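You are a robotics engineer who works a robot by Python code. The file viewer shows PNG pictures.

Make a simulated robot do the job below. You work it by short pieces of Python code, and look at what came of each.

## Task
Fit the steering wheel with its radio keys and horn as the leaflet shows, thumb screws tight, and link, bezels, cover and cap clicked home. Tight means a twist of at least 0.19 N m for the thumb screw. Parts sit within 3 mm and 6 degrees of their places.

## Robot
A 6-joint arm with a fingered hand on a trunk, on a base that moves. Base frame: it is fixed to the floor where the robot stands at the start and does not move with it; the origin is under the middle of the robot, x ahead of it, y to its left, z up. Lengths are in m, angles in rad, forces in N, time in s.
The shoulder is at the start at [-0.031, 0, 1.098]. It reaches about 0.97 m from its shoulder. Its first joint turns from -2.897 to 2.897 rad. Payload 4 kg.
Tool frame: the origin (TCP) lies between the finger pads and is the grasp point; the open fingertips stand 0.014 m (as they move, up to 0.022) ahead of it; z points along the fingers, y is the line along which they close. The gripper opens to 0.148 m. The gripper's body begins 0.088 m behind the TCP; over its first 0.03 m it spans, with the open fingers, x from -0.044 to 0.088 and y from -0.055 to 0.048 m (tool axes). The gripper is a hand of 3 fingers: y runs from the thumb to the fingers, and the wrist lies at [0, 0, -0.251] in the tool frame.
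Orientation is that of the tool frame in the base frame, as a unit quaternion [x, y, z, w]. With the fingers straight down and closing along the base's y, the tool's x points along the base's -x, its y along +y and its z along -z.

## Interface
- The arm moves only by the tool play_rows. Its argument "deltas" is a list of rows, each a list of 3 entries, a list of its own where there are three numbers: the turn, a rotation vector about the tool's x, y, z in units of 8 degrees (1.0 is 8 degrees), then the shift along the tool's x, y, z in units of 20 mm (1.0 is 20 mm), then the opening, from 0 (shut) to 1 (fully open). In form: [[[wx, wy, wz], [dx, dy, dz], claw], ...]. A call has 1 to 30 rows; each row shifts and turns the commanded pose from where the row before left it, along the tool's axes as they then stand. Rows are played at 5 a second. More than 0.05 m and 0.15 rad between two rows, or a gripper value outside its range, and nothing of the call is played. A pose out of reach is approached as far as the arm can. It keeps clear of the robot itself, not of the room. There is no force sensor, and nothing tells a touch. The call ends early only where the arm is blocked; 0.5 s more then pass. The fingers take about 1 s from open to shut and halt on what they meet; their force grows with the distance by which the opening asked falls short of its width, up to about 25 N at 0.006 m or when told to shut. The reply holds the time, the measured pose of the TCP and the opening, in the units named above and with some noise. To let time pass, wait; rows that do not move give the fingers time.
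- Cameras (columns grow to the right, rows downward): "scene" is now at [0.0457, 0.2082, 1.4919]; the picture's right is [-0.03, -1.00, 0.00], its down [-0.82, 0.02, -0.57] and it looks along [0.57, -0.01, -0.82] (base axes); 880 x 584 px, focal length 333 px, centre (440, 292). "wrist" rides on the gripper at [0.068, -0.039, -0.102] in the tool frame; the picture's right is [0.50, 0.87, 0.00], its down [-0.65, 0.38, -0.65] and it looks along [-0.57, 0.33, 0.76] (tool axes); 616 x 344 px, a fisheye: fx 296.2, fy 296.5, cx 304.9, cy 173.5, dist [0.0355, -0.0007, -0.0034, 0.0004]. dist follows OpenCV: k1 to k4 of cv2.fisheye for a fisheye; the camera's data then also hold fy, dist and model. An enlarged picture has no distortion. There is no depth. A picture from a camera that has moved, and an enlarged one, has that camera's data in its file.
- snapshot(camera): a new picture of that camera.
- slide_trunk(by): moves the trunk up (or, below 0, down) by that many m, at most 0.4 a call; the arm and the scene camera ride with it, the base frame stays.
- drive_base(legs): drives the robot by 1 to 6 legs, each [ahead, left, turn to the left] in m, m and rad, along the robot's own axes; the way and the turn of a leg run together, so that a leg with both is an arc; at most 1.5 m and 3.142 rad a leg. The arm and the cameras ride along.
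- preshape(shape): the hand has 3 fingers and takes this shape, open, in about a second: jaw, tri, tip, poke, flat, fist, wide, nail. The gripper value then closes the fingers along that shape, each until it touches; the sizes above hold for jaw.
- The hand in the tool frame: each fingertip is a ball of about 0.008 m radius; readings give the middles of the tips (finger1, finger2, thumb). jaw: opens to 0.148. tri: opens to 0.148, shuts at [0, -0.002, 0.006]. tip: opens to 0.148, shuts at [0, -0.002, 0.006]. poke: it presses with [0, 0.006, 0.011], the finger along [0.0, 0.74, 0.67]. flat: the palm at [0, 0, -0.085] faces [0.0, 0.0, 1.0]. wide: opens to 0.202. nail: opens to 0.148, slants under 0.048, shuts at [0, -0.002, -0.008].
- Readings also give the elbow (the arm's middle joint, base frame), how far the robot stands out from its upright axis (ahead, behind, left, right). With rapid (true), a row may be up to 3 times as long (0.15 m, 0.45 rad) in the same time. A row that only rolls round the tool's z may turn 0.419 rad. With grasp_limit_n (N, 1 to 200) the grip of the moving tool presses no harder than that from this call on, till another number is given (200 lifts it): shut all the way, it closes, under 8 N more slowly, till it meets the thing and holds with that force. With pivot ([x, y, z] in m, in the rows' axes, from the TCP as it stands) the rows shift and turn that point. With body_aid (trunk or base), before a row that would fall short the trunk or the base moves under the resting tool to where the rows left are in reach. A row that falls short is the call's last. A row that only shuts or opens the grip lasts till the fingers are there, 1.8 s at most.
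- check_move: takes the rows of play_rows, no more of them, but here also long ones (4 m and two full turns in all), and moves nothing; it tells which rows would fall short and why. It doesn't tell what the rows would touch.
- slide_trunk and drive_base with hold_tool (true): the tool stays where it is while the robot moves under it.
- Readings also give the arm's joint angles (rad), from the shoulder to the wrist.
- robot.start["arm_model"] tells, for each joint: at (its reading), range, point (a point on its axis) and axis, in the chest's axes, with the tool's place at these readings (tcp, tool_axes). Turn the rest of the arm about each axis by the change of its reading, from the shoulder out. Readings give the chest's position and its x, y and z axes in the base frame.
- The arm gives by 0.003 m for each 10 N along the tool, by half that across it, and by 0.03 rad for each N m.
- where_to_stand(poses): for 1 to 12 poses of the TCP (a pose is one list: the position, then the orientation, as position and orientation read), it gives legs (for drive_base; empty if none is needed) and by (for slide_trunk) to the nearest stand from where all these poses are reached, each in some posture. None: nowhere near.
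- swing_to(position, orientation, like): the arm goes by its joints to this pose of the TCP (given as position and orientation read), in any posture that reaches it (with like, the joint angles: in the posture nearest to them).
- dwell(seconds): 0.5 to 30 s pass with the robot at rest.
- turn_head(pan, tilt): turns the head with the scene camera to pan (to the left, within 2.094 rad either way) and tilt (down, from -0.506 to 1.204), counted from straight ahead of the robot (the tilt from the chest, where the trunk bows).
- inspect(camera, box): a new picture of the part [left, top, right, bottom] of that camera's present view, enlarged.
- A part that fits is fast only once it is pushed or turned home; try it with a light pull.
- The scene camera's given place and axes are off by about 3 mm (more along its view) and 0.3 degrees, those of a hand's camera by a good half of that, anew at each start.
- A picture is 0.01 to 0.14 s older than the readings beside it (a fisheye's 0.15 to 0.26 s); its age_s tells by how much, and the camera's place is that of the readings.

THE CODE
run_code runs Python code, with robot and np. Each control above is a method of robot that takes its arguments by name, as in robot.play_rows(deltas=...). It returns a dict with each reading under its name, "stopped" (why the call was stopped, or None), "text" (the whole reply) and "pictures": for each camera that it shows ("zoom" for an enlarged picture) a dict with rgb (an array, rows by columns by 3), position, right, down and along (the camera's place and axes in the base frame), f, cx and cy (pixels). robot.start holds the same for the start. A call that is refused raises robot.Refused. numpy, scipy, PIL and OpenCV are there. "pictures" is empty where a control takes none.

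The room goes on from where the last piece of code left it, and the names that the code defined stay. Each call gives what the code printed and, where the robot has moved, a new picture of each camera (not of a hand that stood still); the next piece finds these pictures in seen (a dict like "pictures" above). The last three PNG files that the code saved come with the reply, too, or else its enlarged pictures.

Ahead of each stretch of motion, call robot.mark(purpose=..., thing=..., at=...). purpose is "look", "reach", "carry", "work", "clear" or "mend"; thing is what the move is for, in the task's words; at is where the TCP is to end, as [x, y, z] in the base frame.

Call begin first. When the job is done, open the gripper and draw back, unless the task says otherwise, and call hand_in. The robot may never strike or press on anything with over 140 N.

Request:
begin()

```text
The code runs in /workdir/runs/start0.
time_s: 0.0
position: [0.3581, -0.1861, 1.1217]
orientation: [-0.001, 1.0, -0.001, 0.0]
width: 0.1479
shape: jaw
fingertips: [[0.0703, 0.0415, 0.0066], [-0.071, 0.0401, 0.0062], [0.0001, -0.0824, 0.0053]]
joint angles: [0.501, 0.019, 0.0, 1.785, 0.08, 1.201, -2.094]
elbow: [0.0662, -0.0208, 1.4607]
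trunk travel left (down, up): [-0.25, 0.067]
robot x, y, heading: [0.0017, -0.0002, -0.005]
stands out: [0.441, 0.293, 0.336, 0.278]
chest position: [-0.0601, 0.0008, 1.1019]
chest axes: [[0.988, 0.0, -0.1544], [0.0, 1.0, 0.0], [0.1544, 0.0, 0.988]]
head pan, tilt: [-0.026, 0.963]
at 0 s; pictures: scene, wrist
```

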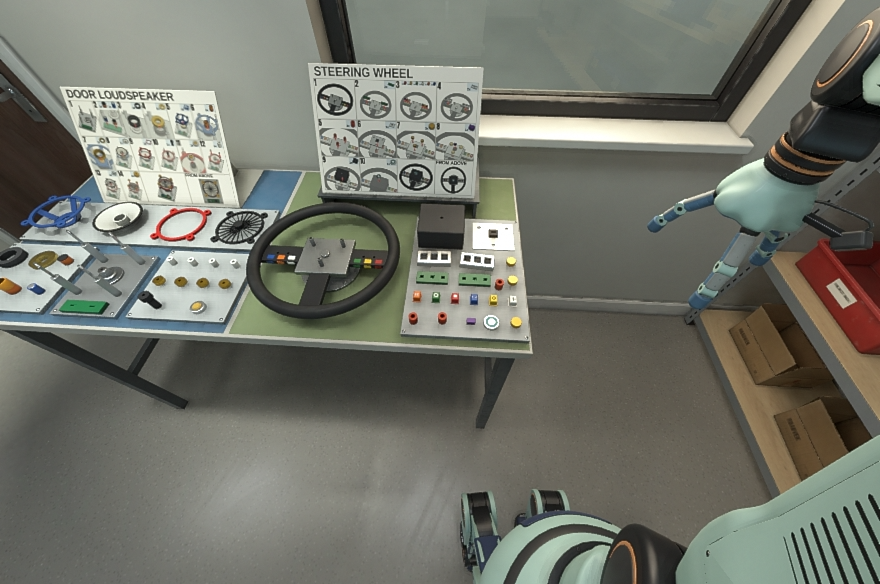

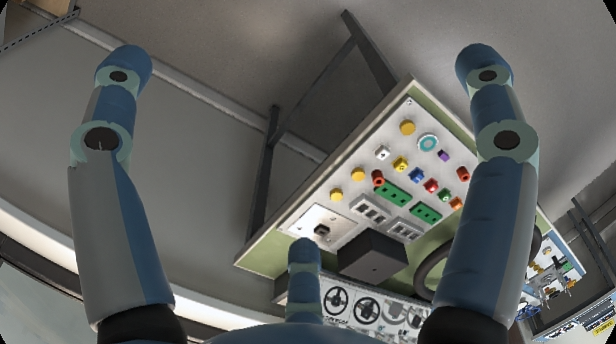

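```python
import os, json
from PIL import Image
print(os.getcwd())
print(robot.start.keys())
print(robot.start['arm_model'])
print(robot.start['text'])
def zoom(cam, box, name=None):
    r = robot.inspect(camera=cam, box=box)
    p = r['pictures']['zoom']
    if name: Image.fromarray(p['rgb']).save(name)
    return p
p=zoom('scene',[305,55,490,205],'a.png')
print({k:v for k,v in p.items() if k!='rgb'}, p['rgb'].shape)
p=zoom('scene',[395,195,535,345],'b.png')
p=zoom('scene',[240,195,410,325],'c.png')
```

```text
/workdir/runs/start0
dict_keys(['stopped', 'text', 'time_s', 'position', 'orientation', 'width', 'shape', 'fingertips', 'joint angles', 'elbow', 'trunk travel left (down, up)', 'robot x, y, heading', 'stands out', 'chest position', 'chest axes', 'head pan, tilt', 'pictures', 'arm_model'])
{'at': [0.50039, 0.01885, 0.0, 1.78547, 0.07976, 1.20148, -2.09509], 'range': [[-2.86234, 2.86234], [-1.46608, 2.05949], [0.0, 0.0], [0.03491, 2.56563], [-2.86234, 2.86234], [-2.00713, 2.00713], [-3.00197, 3.00197]], 'point': [[0.03, 0.0, -0.1675], [0.03, 0.0, 0.0], [0.0319, -0.001, 0.1123], [0.0696, -0.0216, 0.3736], [0.1717, -0.0775, 0.385], [0.3723, -0.1871, 0.3306], [0.3831, -0.1871, 0.2614]], 'axis': [[0.0, 0.0, -1.0], [0.4797, 0.8774, 0.0], [0.0, 0.0, 0.0], [0.4797, 0.8774, 0.0], [0.8536, -0.4667, -0.2315], [0.4943, 0.8658, 0.0775], [0.1549, 0.0, -0.9879]], 'slides': [False, False, False, False, False, False, False], 'tcp': [0.4111, -0.1871, 0.0829], 'tool_axes': [[-0.9879, -0.0002, -0.1549], [-0.0002, 1.0, -0.0001], [0.1549, 0.0, -0.9879]]}
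time_s: 0.0
position: [0.3581, -0.1861, 1.1217]
orientation: [-0.001, 1.0, -0.001, 0.0]
width: 0.1479
shape: jaw
fingertips: [[0.0703, 0.0415, 0.0066], [-0.071, 0.0401, 0.0062], [0.0001, -0.0824, 0.0053]]
joint angles: [0.501, 0.019, 0.0, 1.785, 0.08, 1.201, -2.094]
elbow: [0.0662, -0.0208, 1.4607]
trunk travel left (down, up): [-0.25, 0.067]
robot x, y, heading: [0.0017, -0.0002, -0.005]
stands out: [0.441, 0.293, 0.336, 0.278]
chest position: [-0.0601, 0.0008, 1.1019]
chest axes: [[0.988, 0.0, -0.1544], [0.0, 1.0, 0.0], [0.1544, 0.0, 0.988]]
head pan, tilt: [-0.026, 0.963]
{'position': array([0.0457, 0.2082, 1.4919]), 'right': array([-0.0256, -0.9997,  0.    ]), 'down': array([-0.8206,  0.021 , -0.5711]), 'along': array([ 0.5709, -0.0146, -0.8209]), 'f': 1296.9, 'cx': 605.5, 'cy': 922.7, 'age_s': 0.038} (584, 880, 3)
at 0 s; pictures: a.png, b.png, c.png
```

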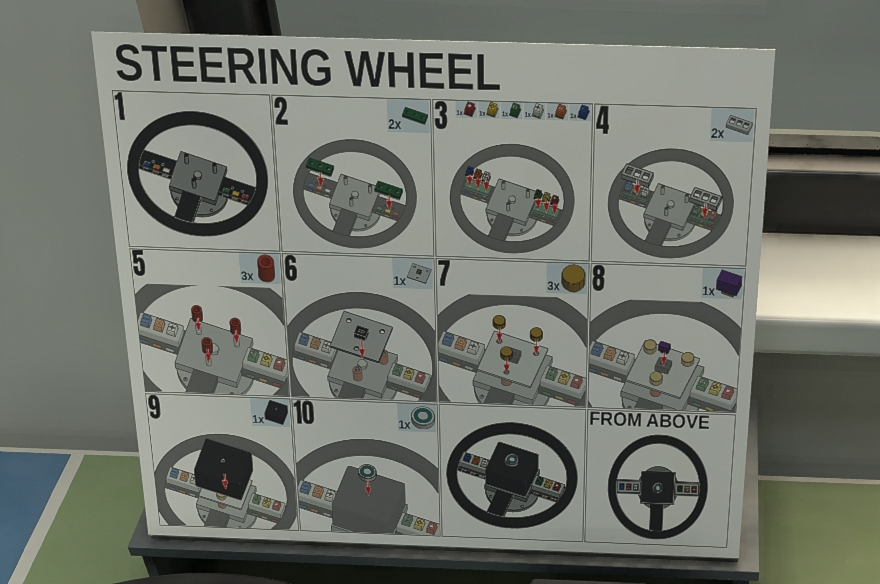

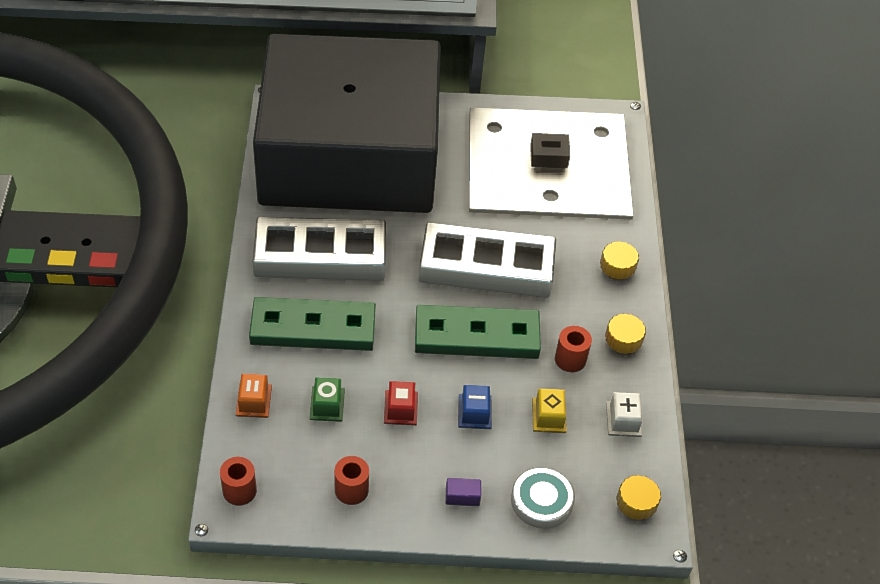

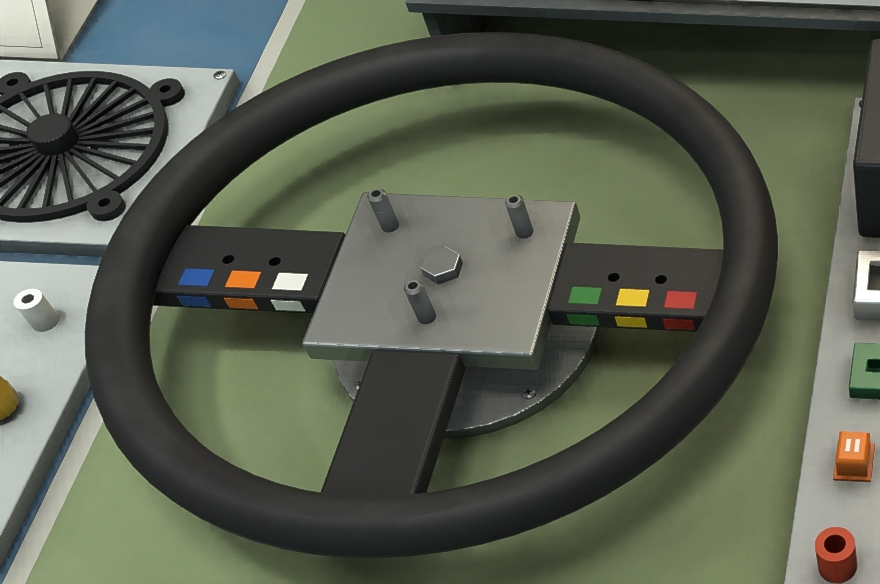

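```python
p=zoom('scene',[312,76,400,126],'a.png')
p=zoom('scene',[394,76,482,126],'b.png')
p=zoom('scene',[314,115,402,165],'c.png')
```

```text
at 0 s; pictures: a.png, b.png, c.png
```

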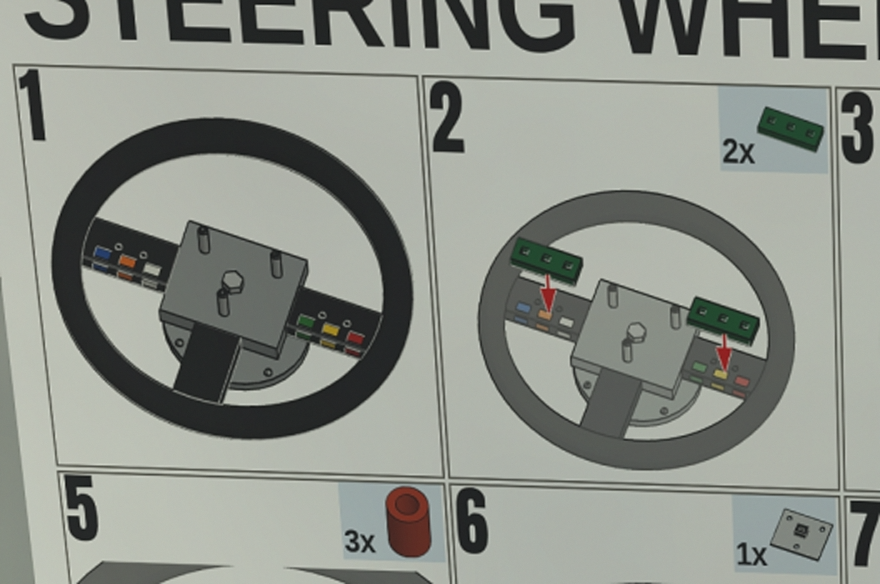

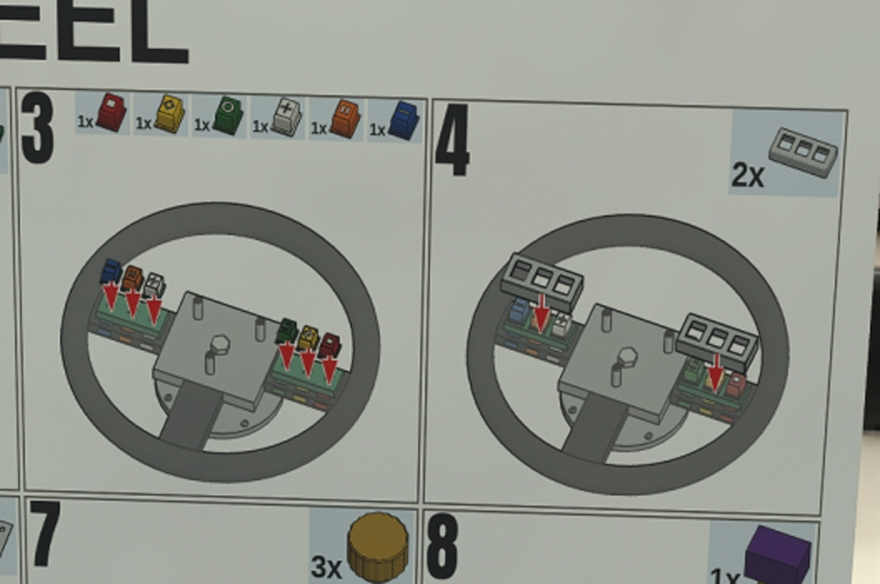

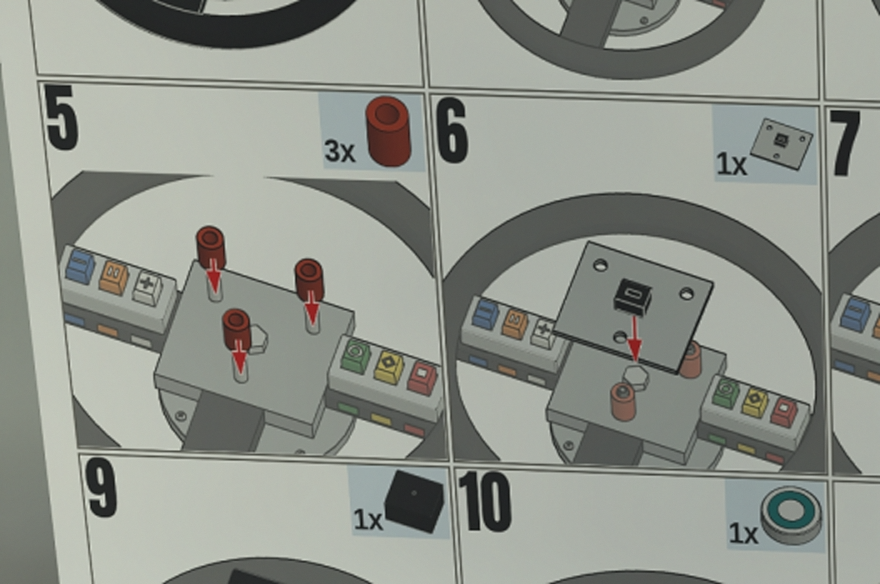

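```python
p=zoom('scene',[394,115,482,165],'a.png')
p=zoom('scene',[316,150,404,200],'b.png')
p=zoom('scene',[394,150,482,200],'c.png')
```

```text
at 0 s; pictures: a.png, b.png, c.png
```

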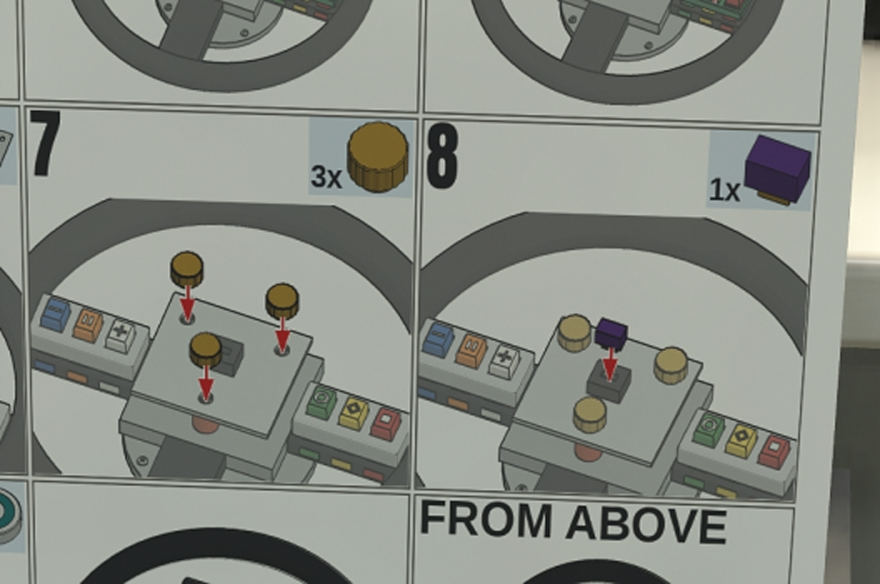

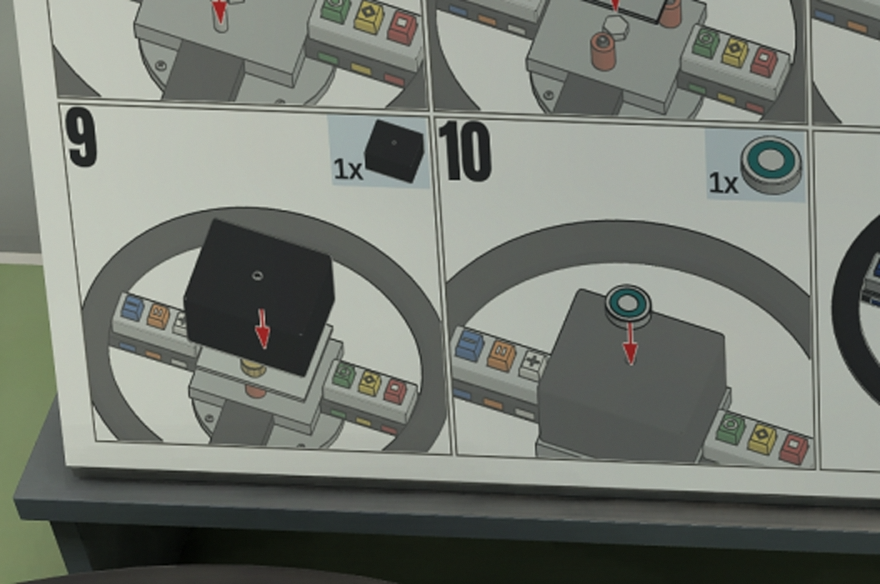

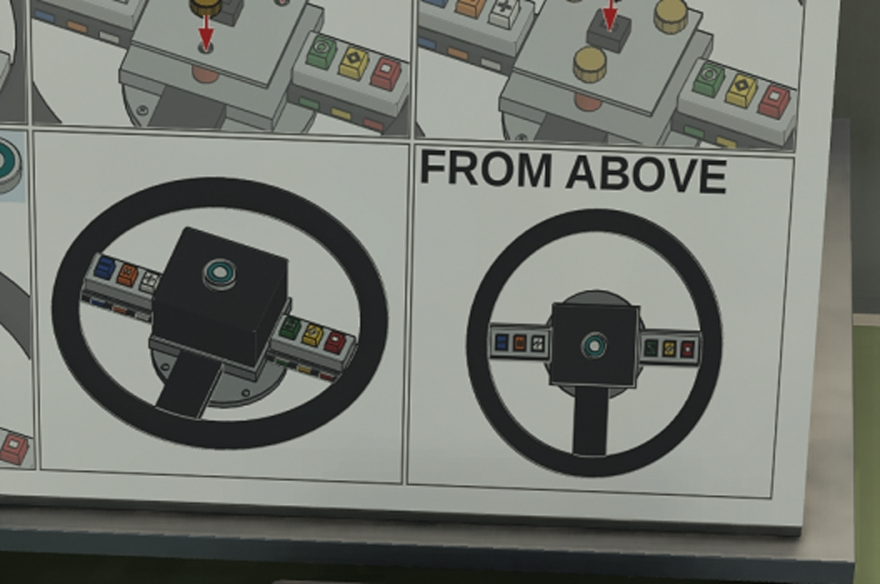

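```python
p=zoom('scene',[400,270,530,345],'a.png')
p=zoom('scene',[405,235,525,300],'b.png')
p=zoom('scene',[405,195,525,260],'c.png')
print({k:v for k,v in p.items() if k!='rgb'}, p['rgb'].shape)
print({k:v for k,v in robot.start['pictures']['wrist'].items() if k!='rgb'})
print({k:v for k,v in robot.start['pictures']['scene'].items() if k!='rgb'})
```

```text
{'position': array([0.0457, 0.2082, 1.4919]), 'right': array([-0.0256, -0.9997,  0.    ]), 'down': array([-0.8206,  0.021 , -0.5711]), 'along': array([ 0.5709, -0.0146, -0.8209]), 'f': 2442.7, 'cx': 256.7, 'cy': 765.0, 'age_s': 0.038} (584, 880, 3)
{'position': array([ 0.2907, -0.2254,  1.2233]), 'right': array([-0.5006,  0.8657, -0.    ]), 'down': array([0.6549, 0.3788, 0.6539]), 'along': array([ 0.5661,  0.3273, -0.7566]), 'f': 296.2, 'cx': 304.9, 'cy': 173.5, 'fy': 296.5, 'dist': array([ 0.0355, -0.0007, -0.0034,  0.0004]), 'model': 'fisheye', 'age_s': 0.206}
{'position': array([0.0457, 0.2082, 1.4919]), 'right': array([-0.0256, -0.9997,  0.    ]), 'down': array([-0.8206,  0.021 , -0.5711]), 'along': array([ 0.5709, -0.0146, -0.8209]), 'f': 333.1, 'cx': 440.0, 'cy': 292.0, 'age_s': 0.038}
at 0 s; pictures: a.png, b.png, c.png
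```

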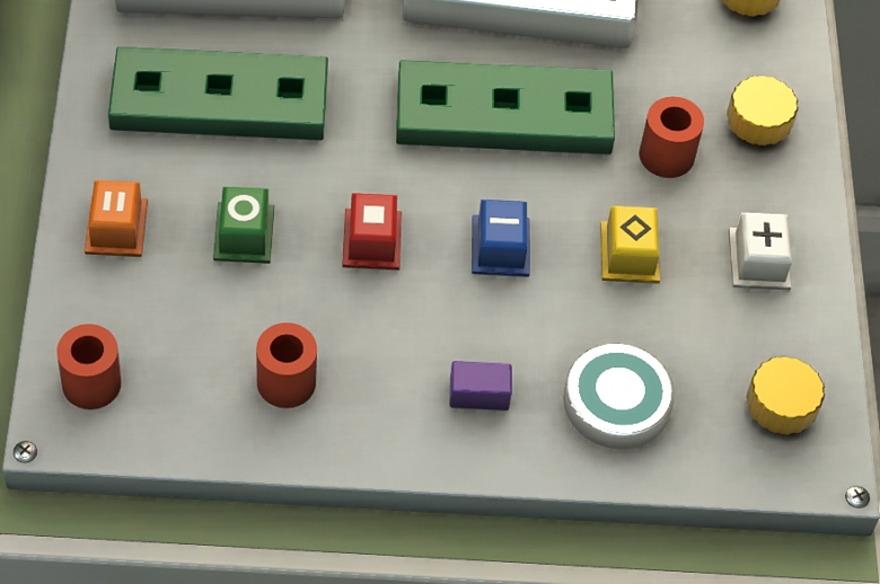

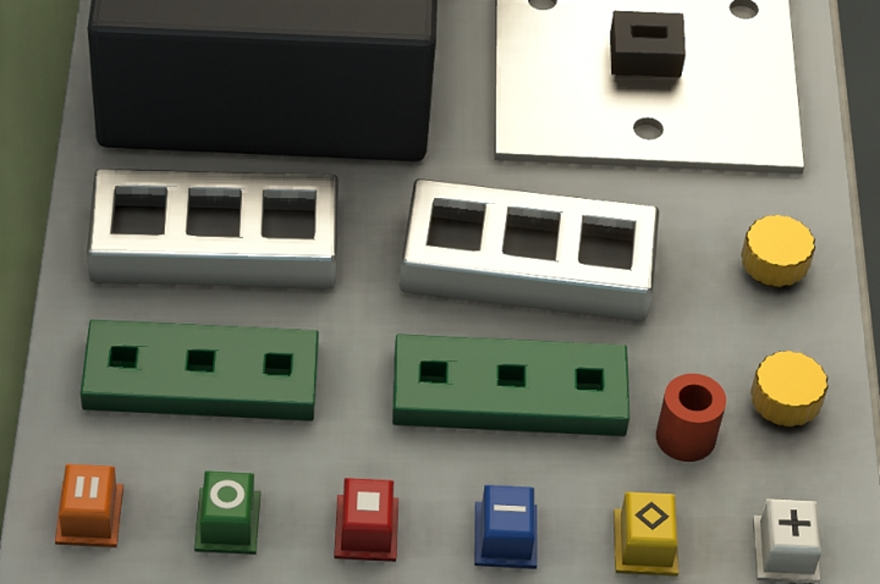

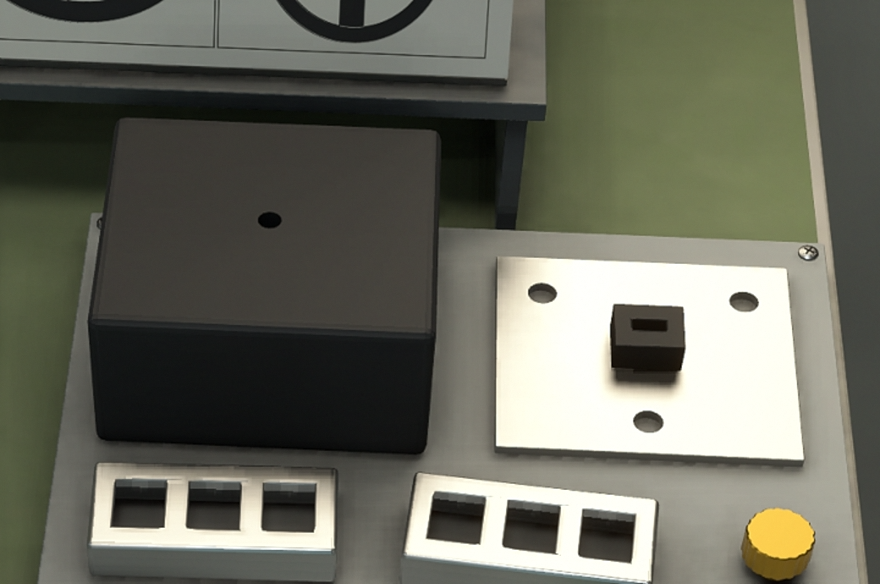

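```python
import cv2, pickle
from scipy.spatial.transform import Rotation as Rot
PICS={}
def Z(cam, box, name):
    p=zoom(cam,box,name+'.png'); PICS[name]=p
    return p
def ray(p,u,v):
    if p.get('model')=='fisheye':
        K=np.array([[p['f'],0,p['cx']],[0,p['fy'],p['cy']],[0,0,1]])
        x,y=cv2.fisheye.undistortPoints(np.array([[[u,v]]],float),K,np.array(p['dist']))[0,0]
    else:
        x=(u-p['cx'])/p['f']; y=(v-p['cy'])/p.get('fy',p['f'])
    d=np.array(p['along'])+x*np.array(p['right'])+y*np.array(p['down'])
    return np.array(p['position']), d/np.linalg.norm(d)
def proj(p,X):
    X=np.atleast_2d(X)-np.array(p['position'])
    c=np.stack([X@p['right'],X@p['down'],X@p['along']],1)
    if p.get('model')=='fisheye':
        r=np.hypot(c[:,0],c[:,1]); th=np.arctan2(r,c[:,2]); k=p['dist']
        thd=th*(1+k[0]*th**2+k[1]*th**4+k[2]*th**6+k[3]*th**8)
        return np.stack([p['cx']+p['f']*thd*c[:,0]/r,p['cy']+p['fy']*thd*c[:,1]/r],1)
    return np.stack([p['cx']+p['f']*c[:,0]/c[:,2],p['cy']+p.get('fy',p['f'])*c[:,1]/c[:,2]],1)
def onz(p,u,v,z):
    o,d=ray(p,u,v); return o+d*(z-o[2])/d[2]
def tri(obs):
    A=np.zeros((3,3)); b=np.zeros(3); rs=[]
    for p,u,v in obs:
        o,d=ray(p,u,v); M=np.eye(3)-np.outer(d,d); A+=M; b+=M@o; rs.append((o,M))
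    X=np.linalg.solve(A,b)
    return X,[round(float(np.linalg.norm(M@(X-o))),4) for o,M in rs]
np.set_printoptions(precision=4,suppress=True,linewidth=160)
p=Z('wrist',[275,85,480,290],'w0')
print({k:v for k,v in p.items() if k!='rgb'}, p['rgb'].shape)
p=Z('scene',[395,195,535,345],'s0')
p=Z('scene',[240,195,410,325],'s0w')
```

```text
{'position': array([ 0.2907, -0.2254,  1.2233]), 'right': array([-0.5006,  0.8657, -0.    ]), 'down': array([0.6549, 0.3788, 0.6539]), 'along': array([ 0.5661,  0.3273, -0.7566]), 'f': 761.8, 'cx': 82.2, 'cy': 262.2, 'age_s': 0.206} (616, 616, 3)
at 0 s; pictures: w0.png, s0.png, s0w.png
```

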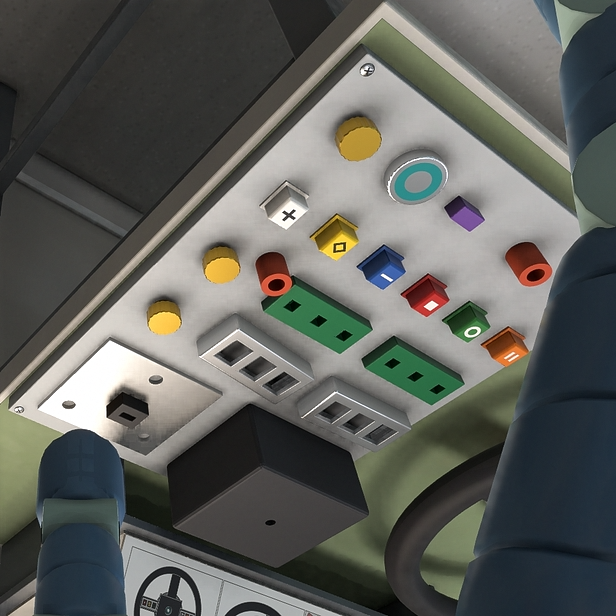

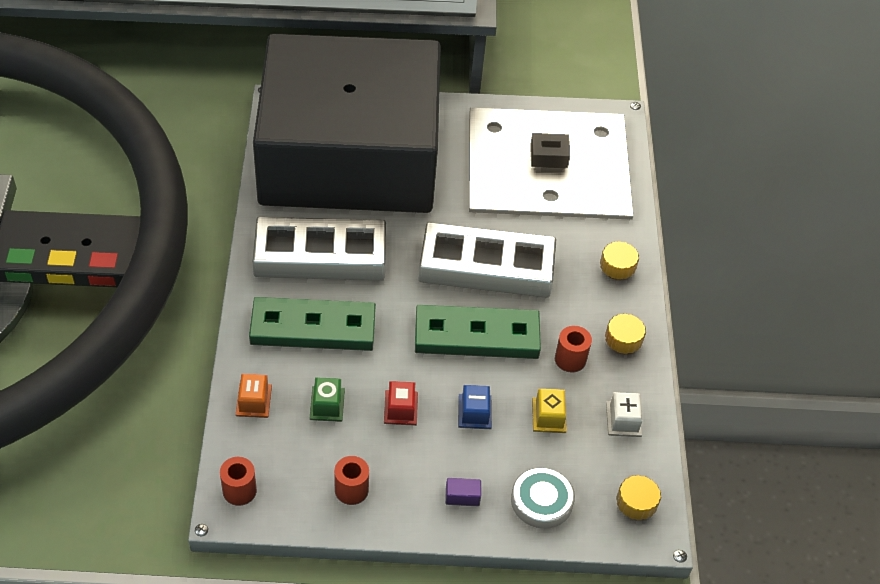

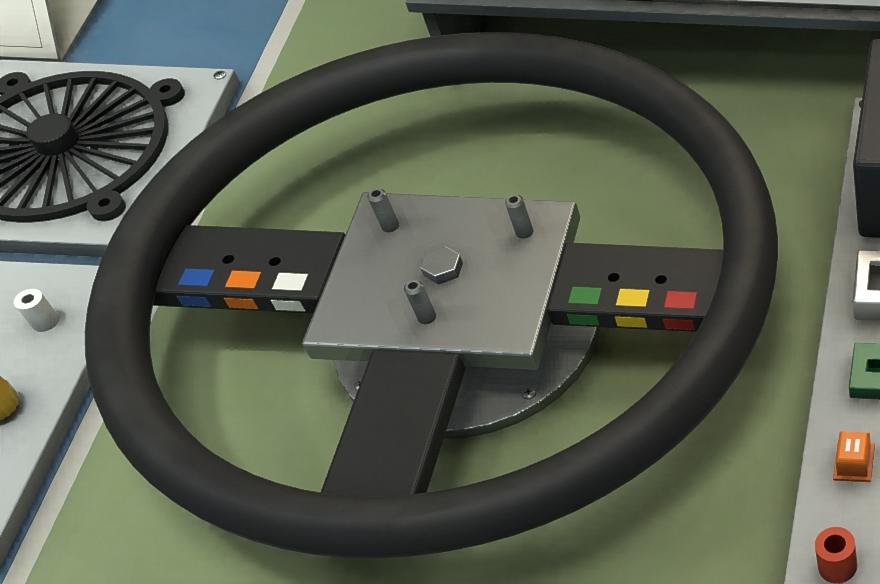

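```python
w0=PICS['w0']; s0=PICS['s0']; s0w=PICS['s0w']
pairs={'screwNR':((680,555),(367,69)),'screwFR':((635.5,105),(19,409)),'white+':((628.5,404.5),(289,215)),'yellow':((552.5,401),(339,247)),'red':((401.5,393.5),(431,305.5)),'green':((327,389.5),(473,332)),'orange':((252.5,385.5),(512,356)),'cap':((544,493),(418.5,182)),'coverhole':((349,88),(270,522.5)),'plateh1':((550.5,195.5),(155.5,379.5)),'plateh2':((601,131.5),(68.5,404.5)),'sleeve':((576,337),(275.5,284.5)),'sleeve2':((352,469),(536,274)),'bhole':((478,326.5),(318,321))}
for k,(a,b) in pairs.items():
    print(k,*tri([(s0,*a),(w0,*b)]))
```

```text
screwNR [0.3793 0.009  0.8322] [0.0017, 0.0017]
screwFR [ 0.7422 -0.0226  0.8329] [0.0019, 0.0019]
white+ [0.4718 0.027  0.8484] [0.002, 0.002]
yellow [0.476  0.0719 0.8477] [0.002, 0.002]
red [0.4836 0.1619 0.848 ] [0.0021, 0.0021]
green [0.4871 0.2066 0.8486] [0.002, 0.002]
orange [0.4909 0.2514 0.8484] [0.0016, 0.0016]
cap [0.4164 0.0832 0.8416] [0.0019, 0.0019]
coverhole [0.6994 0.1871 0.8937] [0.0021, 0.0021]
plateh1 [0.6529 0.0504 0.836 ] [0.0023, 0.0023]
plateh2 [0.713  0.0072 0.8361] [0.0022, 0.0022]
sleeve [0.5182 0.0531 0.854 ] [0.0017, 0.0017]
sleeve2 [0.4269 0.1934 0.8543] [0.0012, 0.0012]
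bhole [0.5375 0.1107 0.8418] [0.0022, 0.0022]
at 0 s; pictures: none, as the robot has not moved
```

```python
for n,b in {'A_trayN':[392,255,538,352],'A_trayF':[395,192,541,289],'A_hub':[250,215,396,312]}.items():
    p=Z('scene',b,n); print(n,p['f'])
def Rdown(yaw):
    # yaw: direction (base) of the tool's +y axis, from base +x, in degrees
    a=np.radians(yaw); y=np.array([np.cos(a),np.sin(a),0]); z=np.array([0,0,-1.]); x=np.cross(y,z)
    return np.stack([x,y,z],1)
def quat(R): return Rot.from_matrix(R).as_quat().tolist()
for z in (0.88,0.9,0.92):
    print(z,onz(s0w,441,263,z),onz(s0w,229,259,z),onz(s0w,661,279,z))
for yaw in (-5,85,175,-95):
    poses=[list(P)+quat(Rdown(yaw)) for P in ([0.42,0.03,0.84],[0.7,0.03,0.84],[0.7,0.19,1.0],[0.6,0.6,0.9],[0.6,0.6,1.0],[0.6,0.45,1.08])]
    try:
        r=robot.where_to_stand(poses=poses); print(yaw,r['text'])
    except Exception as e: print(yaw,e)
```

```text
A_trayN 2005.4
A_trayF 2005.4
A_hub 2005.4
0.88 [0.5924 0.4736 0.88  ] [0.5982 0.5891 0.88  ] [0.5779 0.3535 0.88  ]
0.9 [0.5745 0.4649 0.9   ] [0.5802 0.5767 0.9   ] [0.5605 0.3487 0.9   ]
0.92 [0.5566 0.4562 0.92  ] [0.5621 0.5642 0.92  ] [0.5431 0.344  0.92  ]
-5 legs: [[0.225, 0.3, 0.0]]
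by: 0.0
85 legs: [[0.225, 0.3, 0.0]]
by: 0.0
175 legs: [[0.225, 0.3, 0.0]]
by: 0.0
-95 legs: [[0.225, 0.3, 0.0]]
by: 0.0
at 0 s; pictures: scene, wrist, A_trayN.png, A_trayF.png, A_hub.png
```

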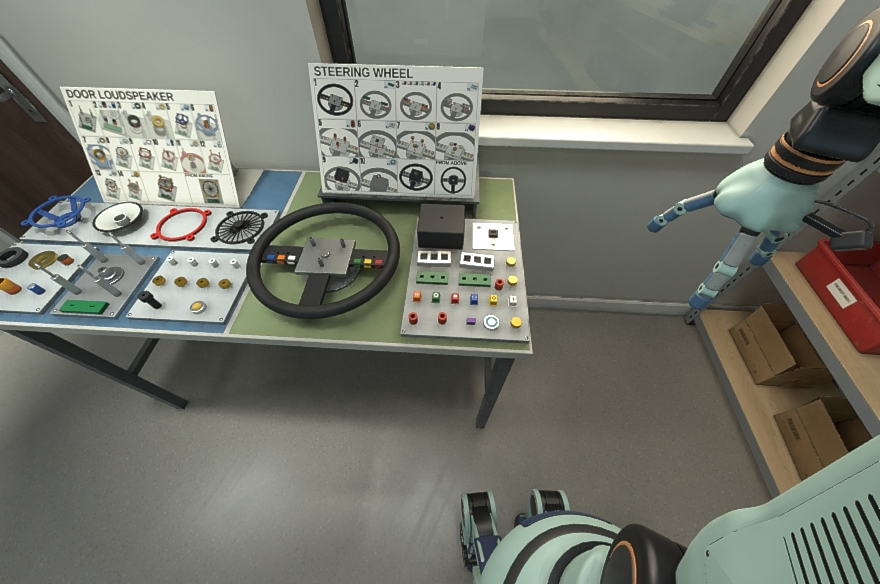

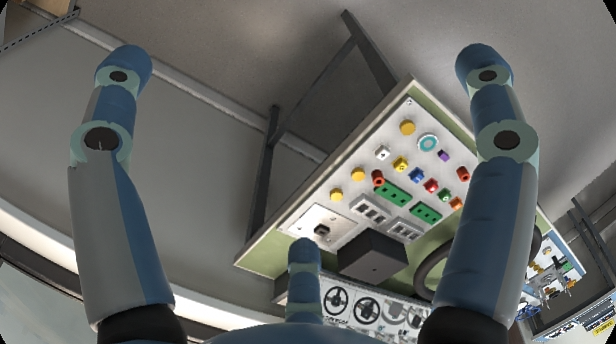

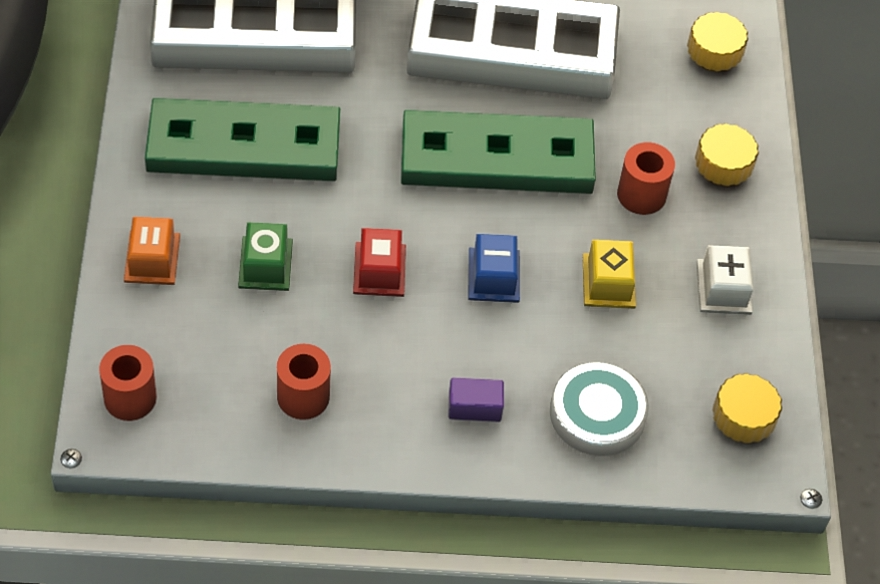

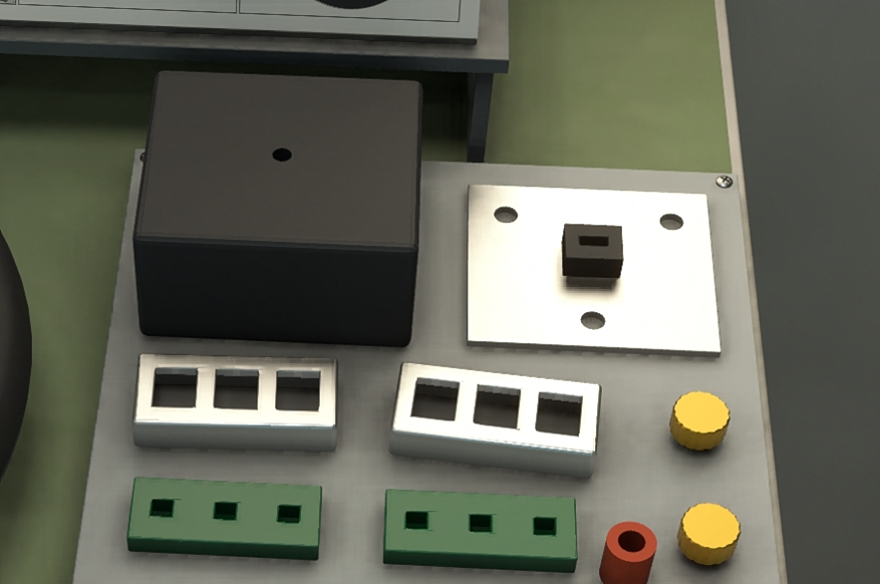

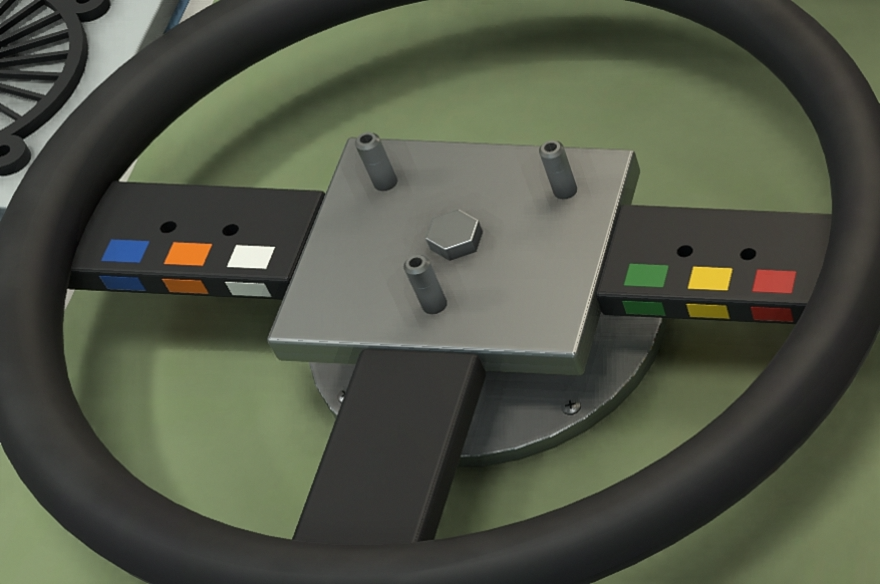

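```python
AM=robot.start['arm_model']
from scipy.optimize import least_squares
def fk_chest(q):
    R=np.eye(3); t=np.zeros(3); pts=[]
    for i in range(7):
        a=np.array(AM['axis'][i]); p=np.array(AM['point'][i])
        pts.append(R@p+t)
        if np.linalg.norm(a)<.5: continue
        Ri=Rot.from_rotvec(a/np.linalg.norm(a)*(q[i]-AM['at'][i])).as_matrix()
        t=R@(p-Ri@p)+t; R=R@Ri
    return R@np.array(AM['tcp'])+t, R@np.array(AM['tool_axes']).T, pts
CA=np.array(robot.start['chest axes']).T; CP=np.array(robot.start['chest position'])
def ik(P,R,base=(0,0,0),q0=None,CPx=None):
    Rb=Rot.from_euler('z',base[2]).as_matrix(); cp=Rb@CP+[base[0],base[1],0]; ca=Rb@CA
    idx=[0,1,3,4,5,6]; q0=np.array(q0 if q0 is not None else [0,0.4,0,1.4,0,1.2,0])
    lo=np.array([AM['range'][i][0] for i in idx]); hi=np.array([AM['range'][i][1] for i in idx])
    def f(x):
        q=np.zeros(7); q[idx]=x; p,r,_=fk_chest(q)
        return np.r_[ca@p+cp-P, 0.3*Rot.from_matrix(R.T@ca@r).as_rotvec()]
    s=least_squares(f,np.clip(q0[idx],lo+1e-3,hi-1e-3),bounds=(lo,hi)); return s.x,np.linalg.norm(s.fun)
for base in [(0.12,0.28,0),(0.16,0.28,0),(0.2,0.3,0)]:
    print(base)
    for P in ([0.41,0.03,0.85],[0.43,0.26,0.85],[0.69,0.03,0.85],[0.69,0.03,0.97],[0.7,0.19,0.88],[0.7,0.19,1.03],[0.58,0.6,0.92],[0.58,0.6,1.0],[0.58,0.46,1.06]):
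        x,e=ik(np.array(P),Rdown(-5),base); print('  ',P,x.round(2),round(e,4))
```

```text
(0.12, 0.28, 0)
   [0.41, 0.03, 0.85] [ 0.67  0.42  2.16  0.22  0.45 -0.78] 0.0
   [0.43, 0.26, 0.85] [ 0.06  0.3   2.37  0.03  0.32 -0.  ] 0.0
   [0.69, 0.03, 0.85] [ 0.4   0.89  1.12  0.07  0.99 -0.35] 0.0
   [0.69, 0.03, 0.97] [ 0.41  0.74  1.04  0.07  1.22 -0.34] 0.0
   [0.7, 0.19, 0.88] [ 0.15  0.74  1.31  0.03  0.94 -0.08] 0.0
   [0.7, 0.19, 1.03] [ 0.16  0.57  1.16  0.03  1.25 -0.08] 0.0
   [0.58, 0.6, 0.92] [-0.59  0.62  1.45 -0.11  0.94  0.74] 0.0
   [0.58, 0.6, 1.0] [-0.61  0.53  1.37 -0.1   1.11  0.73] 0.0
   [0.58, 0.46, 1.06] [-0.38  0.29  1.57 -0.06  1.14  0.49] 0.0
(0.16, 0.28, 0)
   [0.41, 0.03, 0.85] [ 0.74  0.38  2.26  0.27  0.39 -0.9 ] 0.0
   [0.43, 0.26, 0.85] [ 0.07  0.25  2.5   0.04  0.24 -0.03] 0.0
   [0.69, 0.03, 0.85] [ 0.43  0.79  1.33  0.08  0.88 -0.39] 0.0
   [0.69, 0.03, 0.97] [ 0.44  0.63  1.26  0.07  1.11 -0.38] 0.0
   [0.7, 0.19, 0.88] [ 0.16  0.64  1.5   0.03  0.84 -0.09] 0.0
   [0.7, 0.19, 1.03] [ 0.17  0.46  1.37  0.03  1.16 -0.09] 0.0
   [0.58, 0.6, 0.92] [-0.63  0.55  1.6  -0.12  0.87  0.79] 0.0
   [0.58, 0.6, 1.0] [-0.65  0.45  1.53 -0.11  1.05  0.78] 0.0
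   [0.58, 0.46, 1.06] [-0.41  0.2   1.71 -0.07  1.09  0.53] 0.0
(0.2, 0.3, 0)
   [0.41, 0.03, 0.85] [ 0.85  0.38  2.31  0.33  0.37 -1.06] 0.0
   [0.43, 0.26, 0.85] [ 0.16  0.22  2.57  0.11  0.23 -0.17] 0.0116
   [0.69, 0.03, 0.85] [ 0.49  0.73  1.46  0.1   0.81 -0.46] 0.0
   [0.69, 0.03, 0.97] [ 0.5   0.56  1.4   0.09  1.05 -0.45] 0.0
   [0.7, 0.19, 0.88] [ 0.21  0.57  1.66  0.05  0.76 -0.15] 0.0
   [0.7, 0.19, 1.03] [ 0.22  0.36  1.53  0.04  1.1  -0.15] 0.0
   [0.58, 0.6, 0.92] [-0.65  0.46  1.78 -0.13  0.79  0.82] 0.0
   [0.58, 0.6, 1.0] [-0.66  0.34  1.71 -0.12  0.97  0.81] 0.0
   [0.58, 0.46, 1.06] [-0.4   0.09  1.87 -0.07  1.04  0.52] 0.0
at 0 s; pictures: none, as the robot has not moved
```

```python
LOG=[]
def show(r):
    print(r['text'])
robot.mark(purpose='reach',thing='key board (green) in the parts tray',at=[0.468,0.094,1.12])
r=robot.drive_base(legs=[[0.11,0.28,0.0]]); LOG.append(r); show(r)
```

```text
time_s: 3.2
position: [0.4688, 0.0924, 1.1219]
orientation: [-0.001, 1.0, -0.001, 0.0]
width: 0.1479
shape: jaw
fingertips: [[0.0703, 0.0415, 0.0066], [-0.071, 0.0401, 0.0062], [0.0001, -0.0824, 0.0053]]
joint angles: [0.501, 0.019, 0.0, 1.785, 0.08, 1.201, -2.094]
elbow: [0.1745, 0.258, 1.4614]
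trunk travel left (down, up): [-0.25, 0.067]
robot x, y, heading: [0.1096, 0.279, -0.003]
stands out: [0.441, 0.293, 0.336, 0.278]
chest position: [0.0497, 0.2802, 1.1022]
chest axes: [[0.9881, 0.0001, -0.1541], [0.0, 1.0, 0.0003], [0.1541, -0.0003, 0.9881]]
head pan, tilt: [-0.026, 0.963]
at 3 s; pictures: scene, wrist
```

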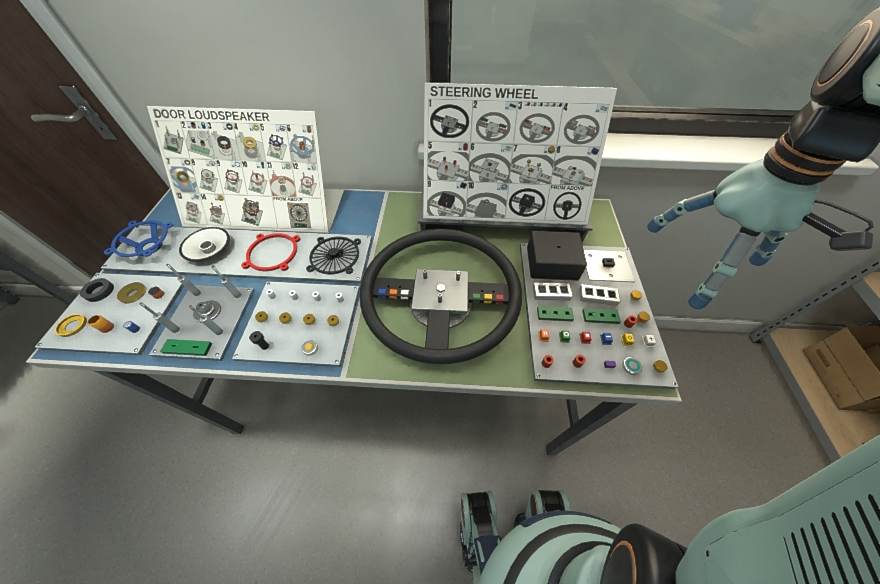

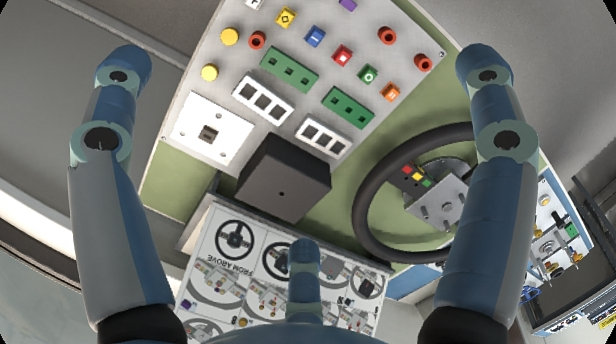

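```python
for n,b in {'B_hub':[367,243,513,340],'B_trayN':[525,295,681,395],'B_trayF':[515,225,661,322]}.items():
    p=Z('scene',b,n); print(n,{k:v for k,v in p.items() if k!='rgb'})
```

```text
B_hub {'position': array([0.1556, 0.4879, 1.4919]), 'right': array([-0.0256, -0.9997, -0.0003]), 'down': array([-0.8204,  0.0212, -0.5713]), 'along': array([ 0.5711, -0.0144, -0.8207]), 'f': 2005.4, 'cx': 440.0, 'cy': 295.0, 'age_s': 0.017}
B_trayN {'position': array([0.1556, 0.4879, 1.4919]), 'right': array([-0.0256, -0.9997, -0.0003]), 'down': array([-0.8204,  0.0212, -0.5713]), 'along': array([ 0.5711, -0.0144, -0.8207]), 'f': 1879.0, 'cx': -479.5, 'cy': -7.0, 'age_s': 0.017}
B_trayF {'position': array([0.1556, 0.4879, 1.4919]), 'right': array([-0.0256, -0.9997, -0.0003]), 'down': array([-0.8204,  0.0212, -0.5713]), 'along': array([ 0.5711, -0.0144, -0.8207]), 'f': 2005.4, 'cx': -451.1, 'cy': 403.4, 'age_s': 0.017}
at 3 s; pictures: B_hub.png, B_trayN.png, B_trayF.png
```

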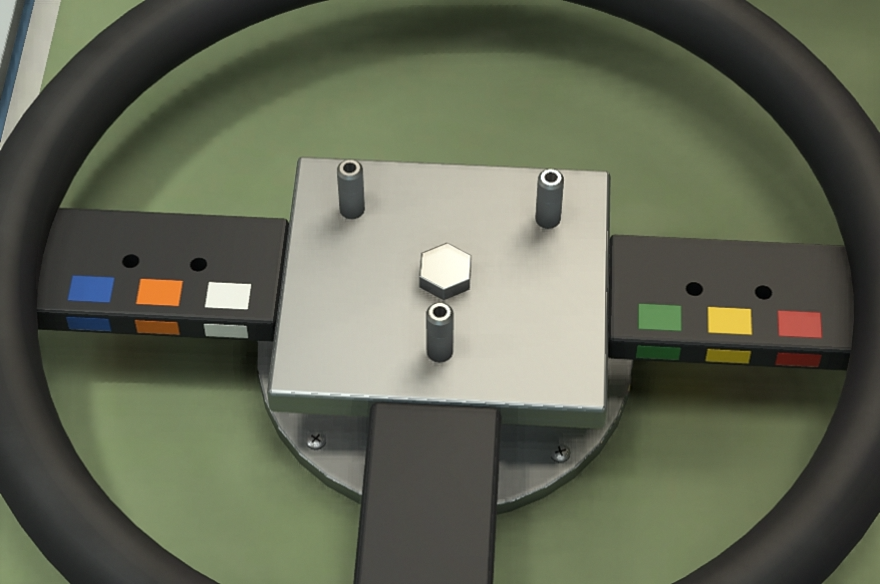

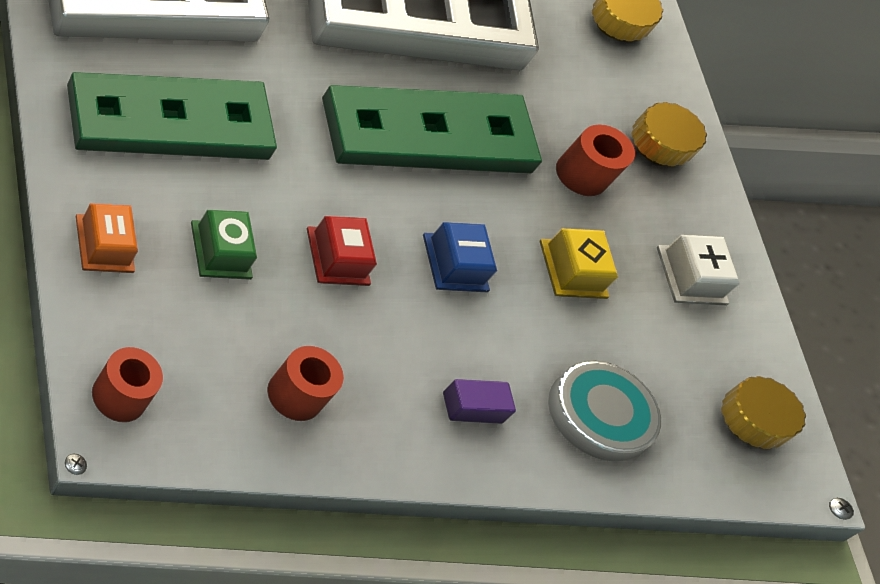

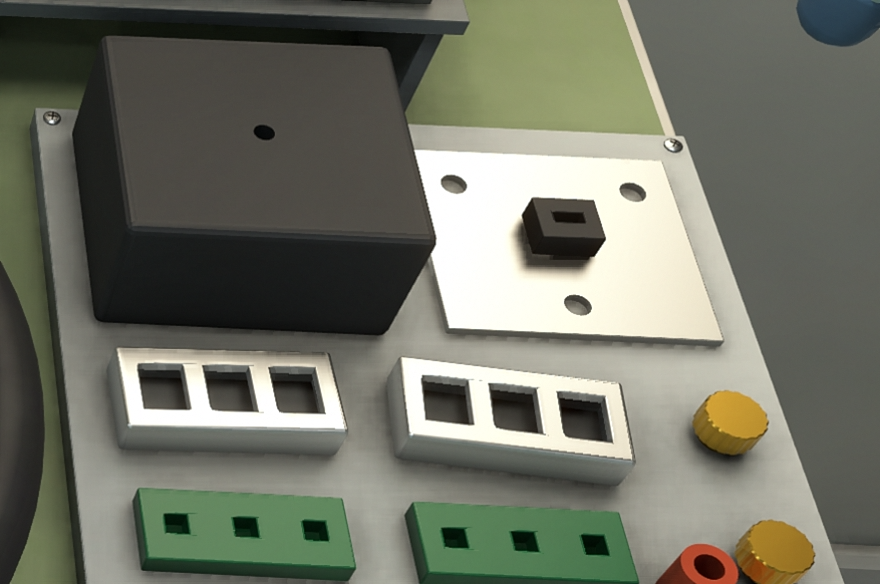

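```python
for n,b in {'B_w1':[215,0,455,135],'B_w2':[155,60,395,230],'B_w3':[380,140,490,240]}.items():
    p=Z('wrist',b,n); print(n,{k:v for k,v in p.items() if k!='rgb'})
```

```text
B_w1 {'position': array([0.4003, 0.0535, 1.223 ]), 'right': array([-0.4994,  0.8664,  0.0014]), 'down': array([0.6565, 0.3773, 0.6532]), 'along': array([ 0.5654,  0.3271, -0.7571]), 'f': 634.5, 'cx': 221.8, 'cy': 576.9, 'age_s': 0.218}
B_w2 {'position': array([0.4003, 0.0535, 1.223 ]), 'right': array([-0.4994,  0.8664,  0.0014]), 'down': array([0.6565, 0.3773, 0.6532]), 'along': array([ 0.5654,  0.3271, -0.7571]), 'f': 680.9, 'cx': 392.5, 'cy': 385.1, 'age_s': 0.218}
B_w3 {'position': array([0.4003, 0.0535, 1.223 ]), 'right': array([-0.4994,  0.8664,  0.0014]), 'down': array([0.6565, 0.3773, 0.6532]), 'along': array([ 0.5654,  0.3271, -0.7571]), 'f': 1329.6, 'cx': -344.1, 'cy': 221.1, 'age_s': 0.218}
at 3 s; pictures: B_w1.png, B_w2.png, B_w3.png
```

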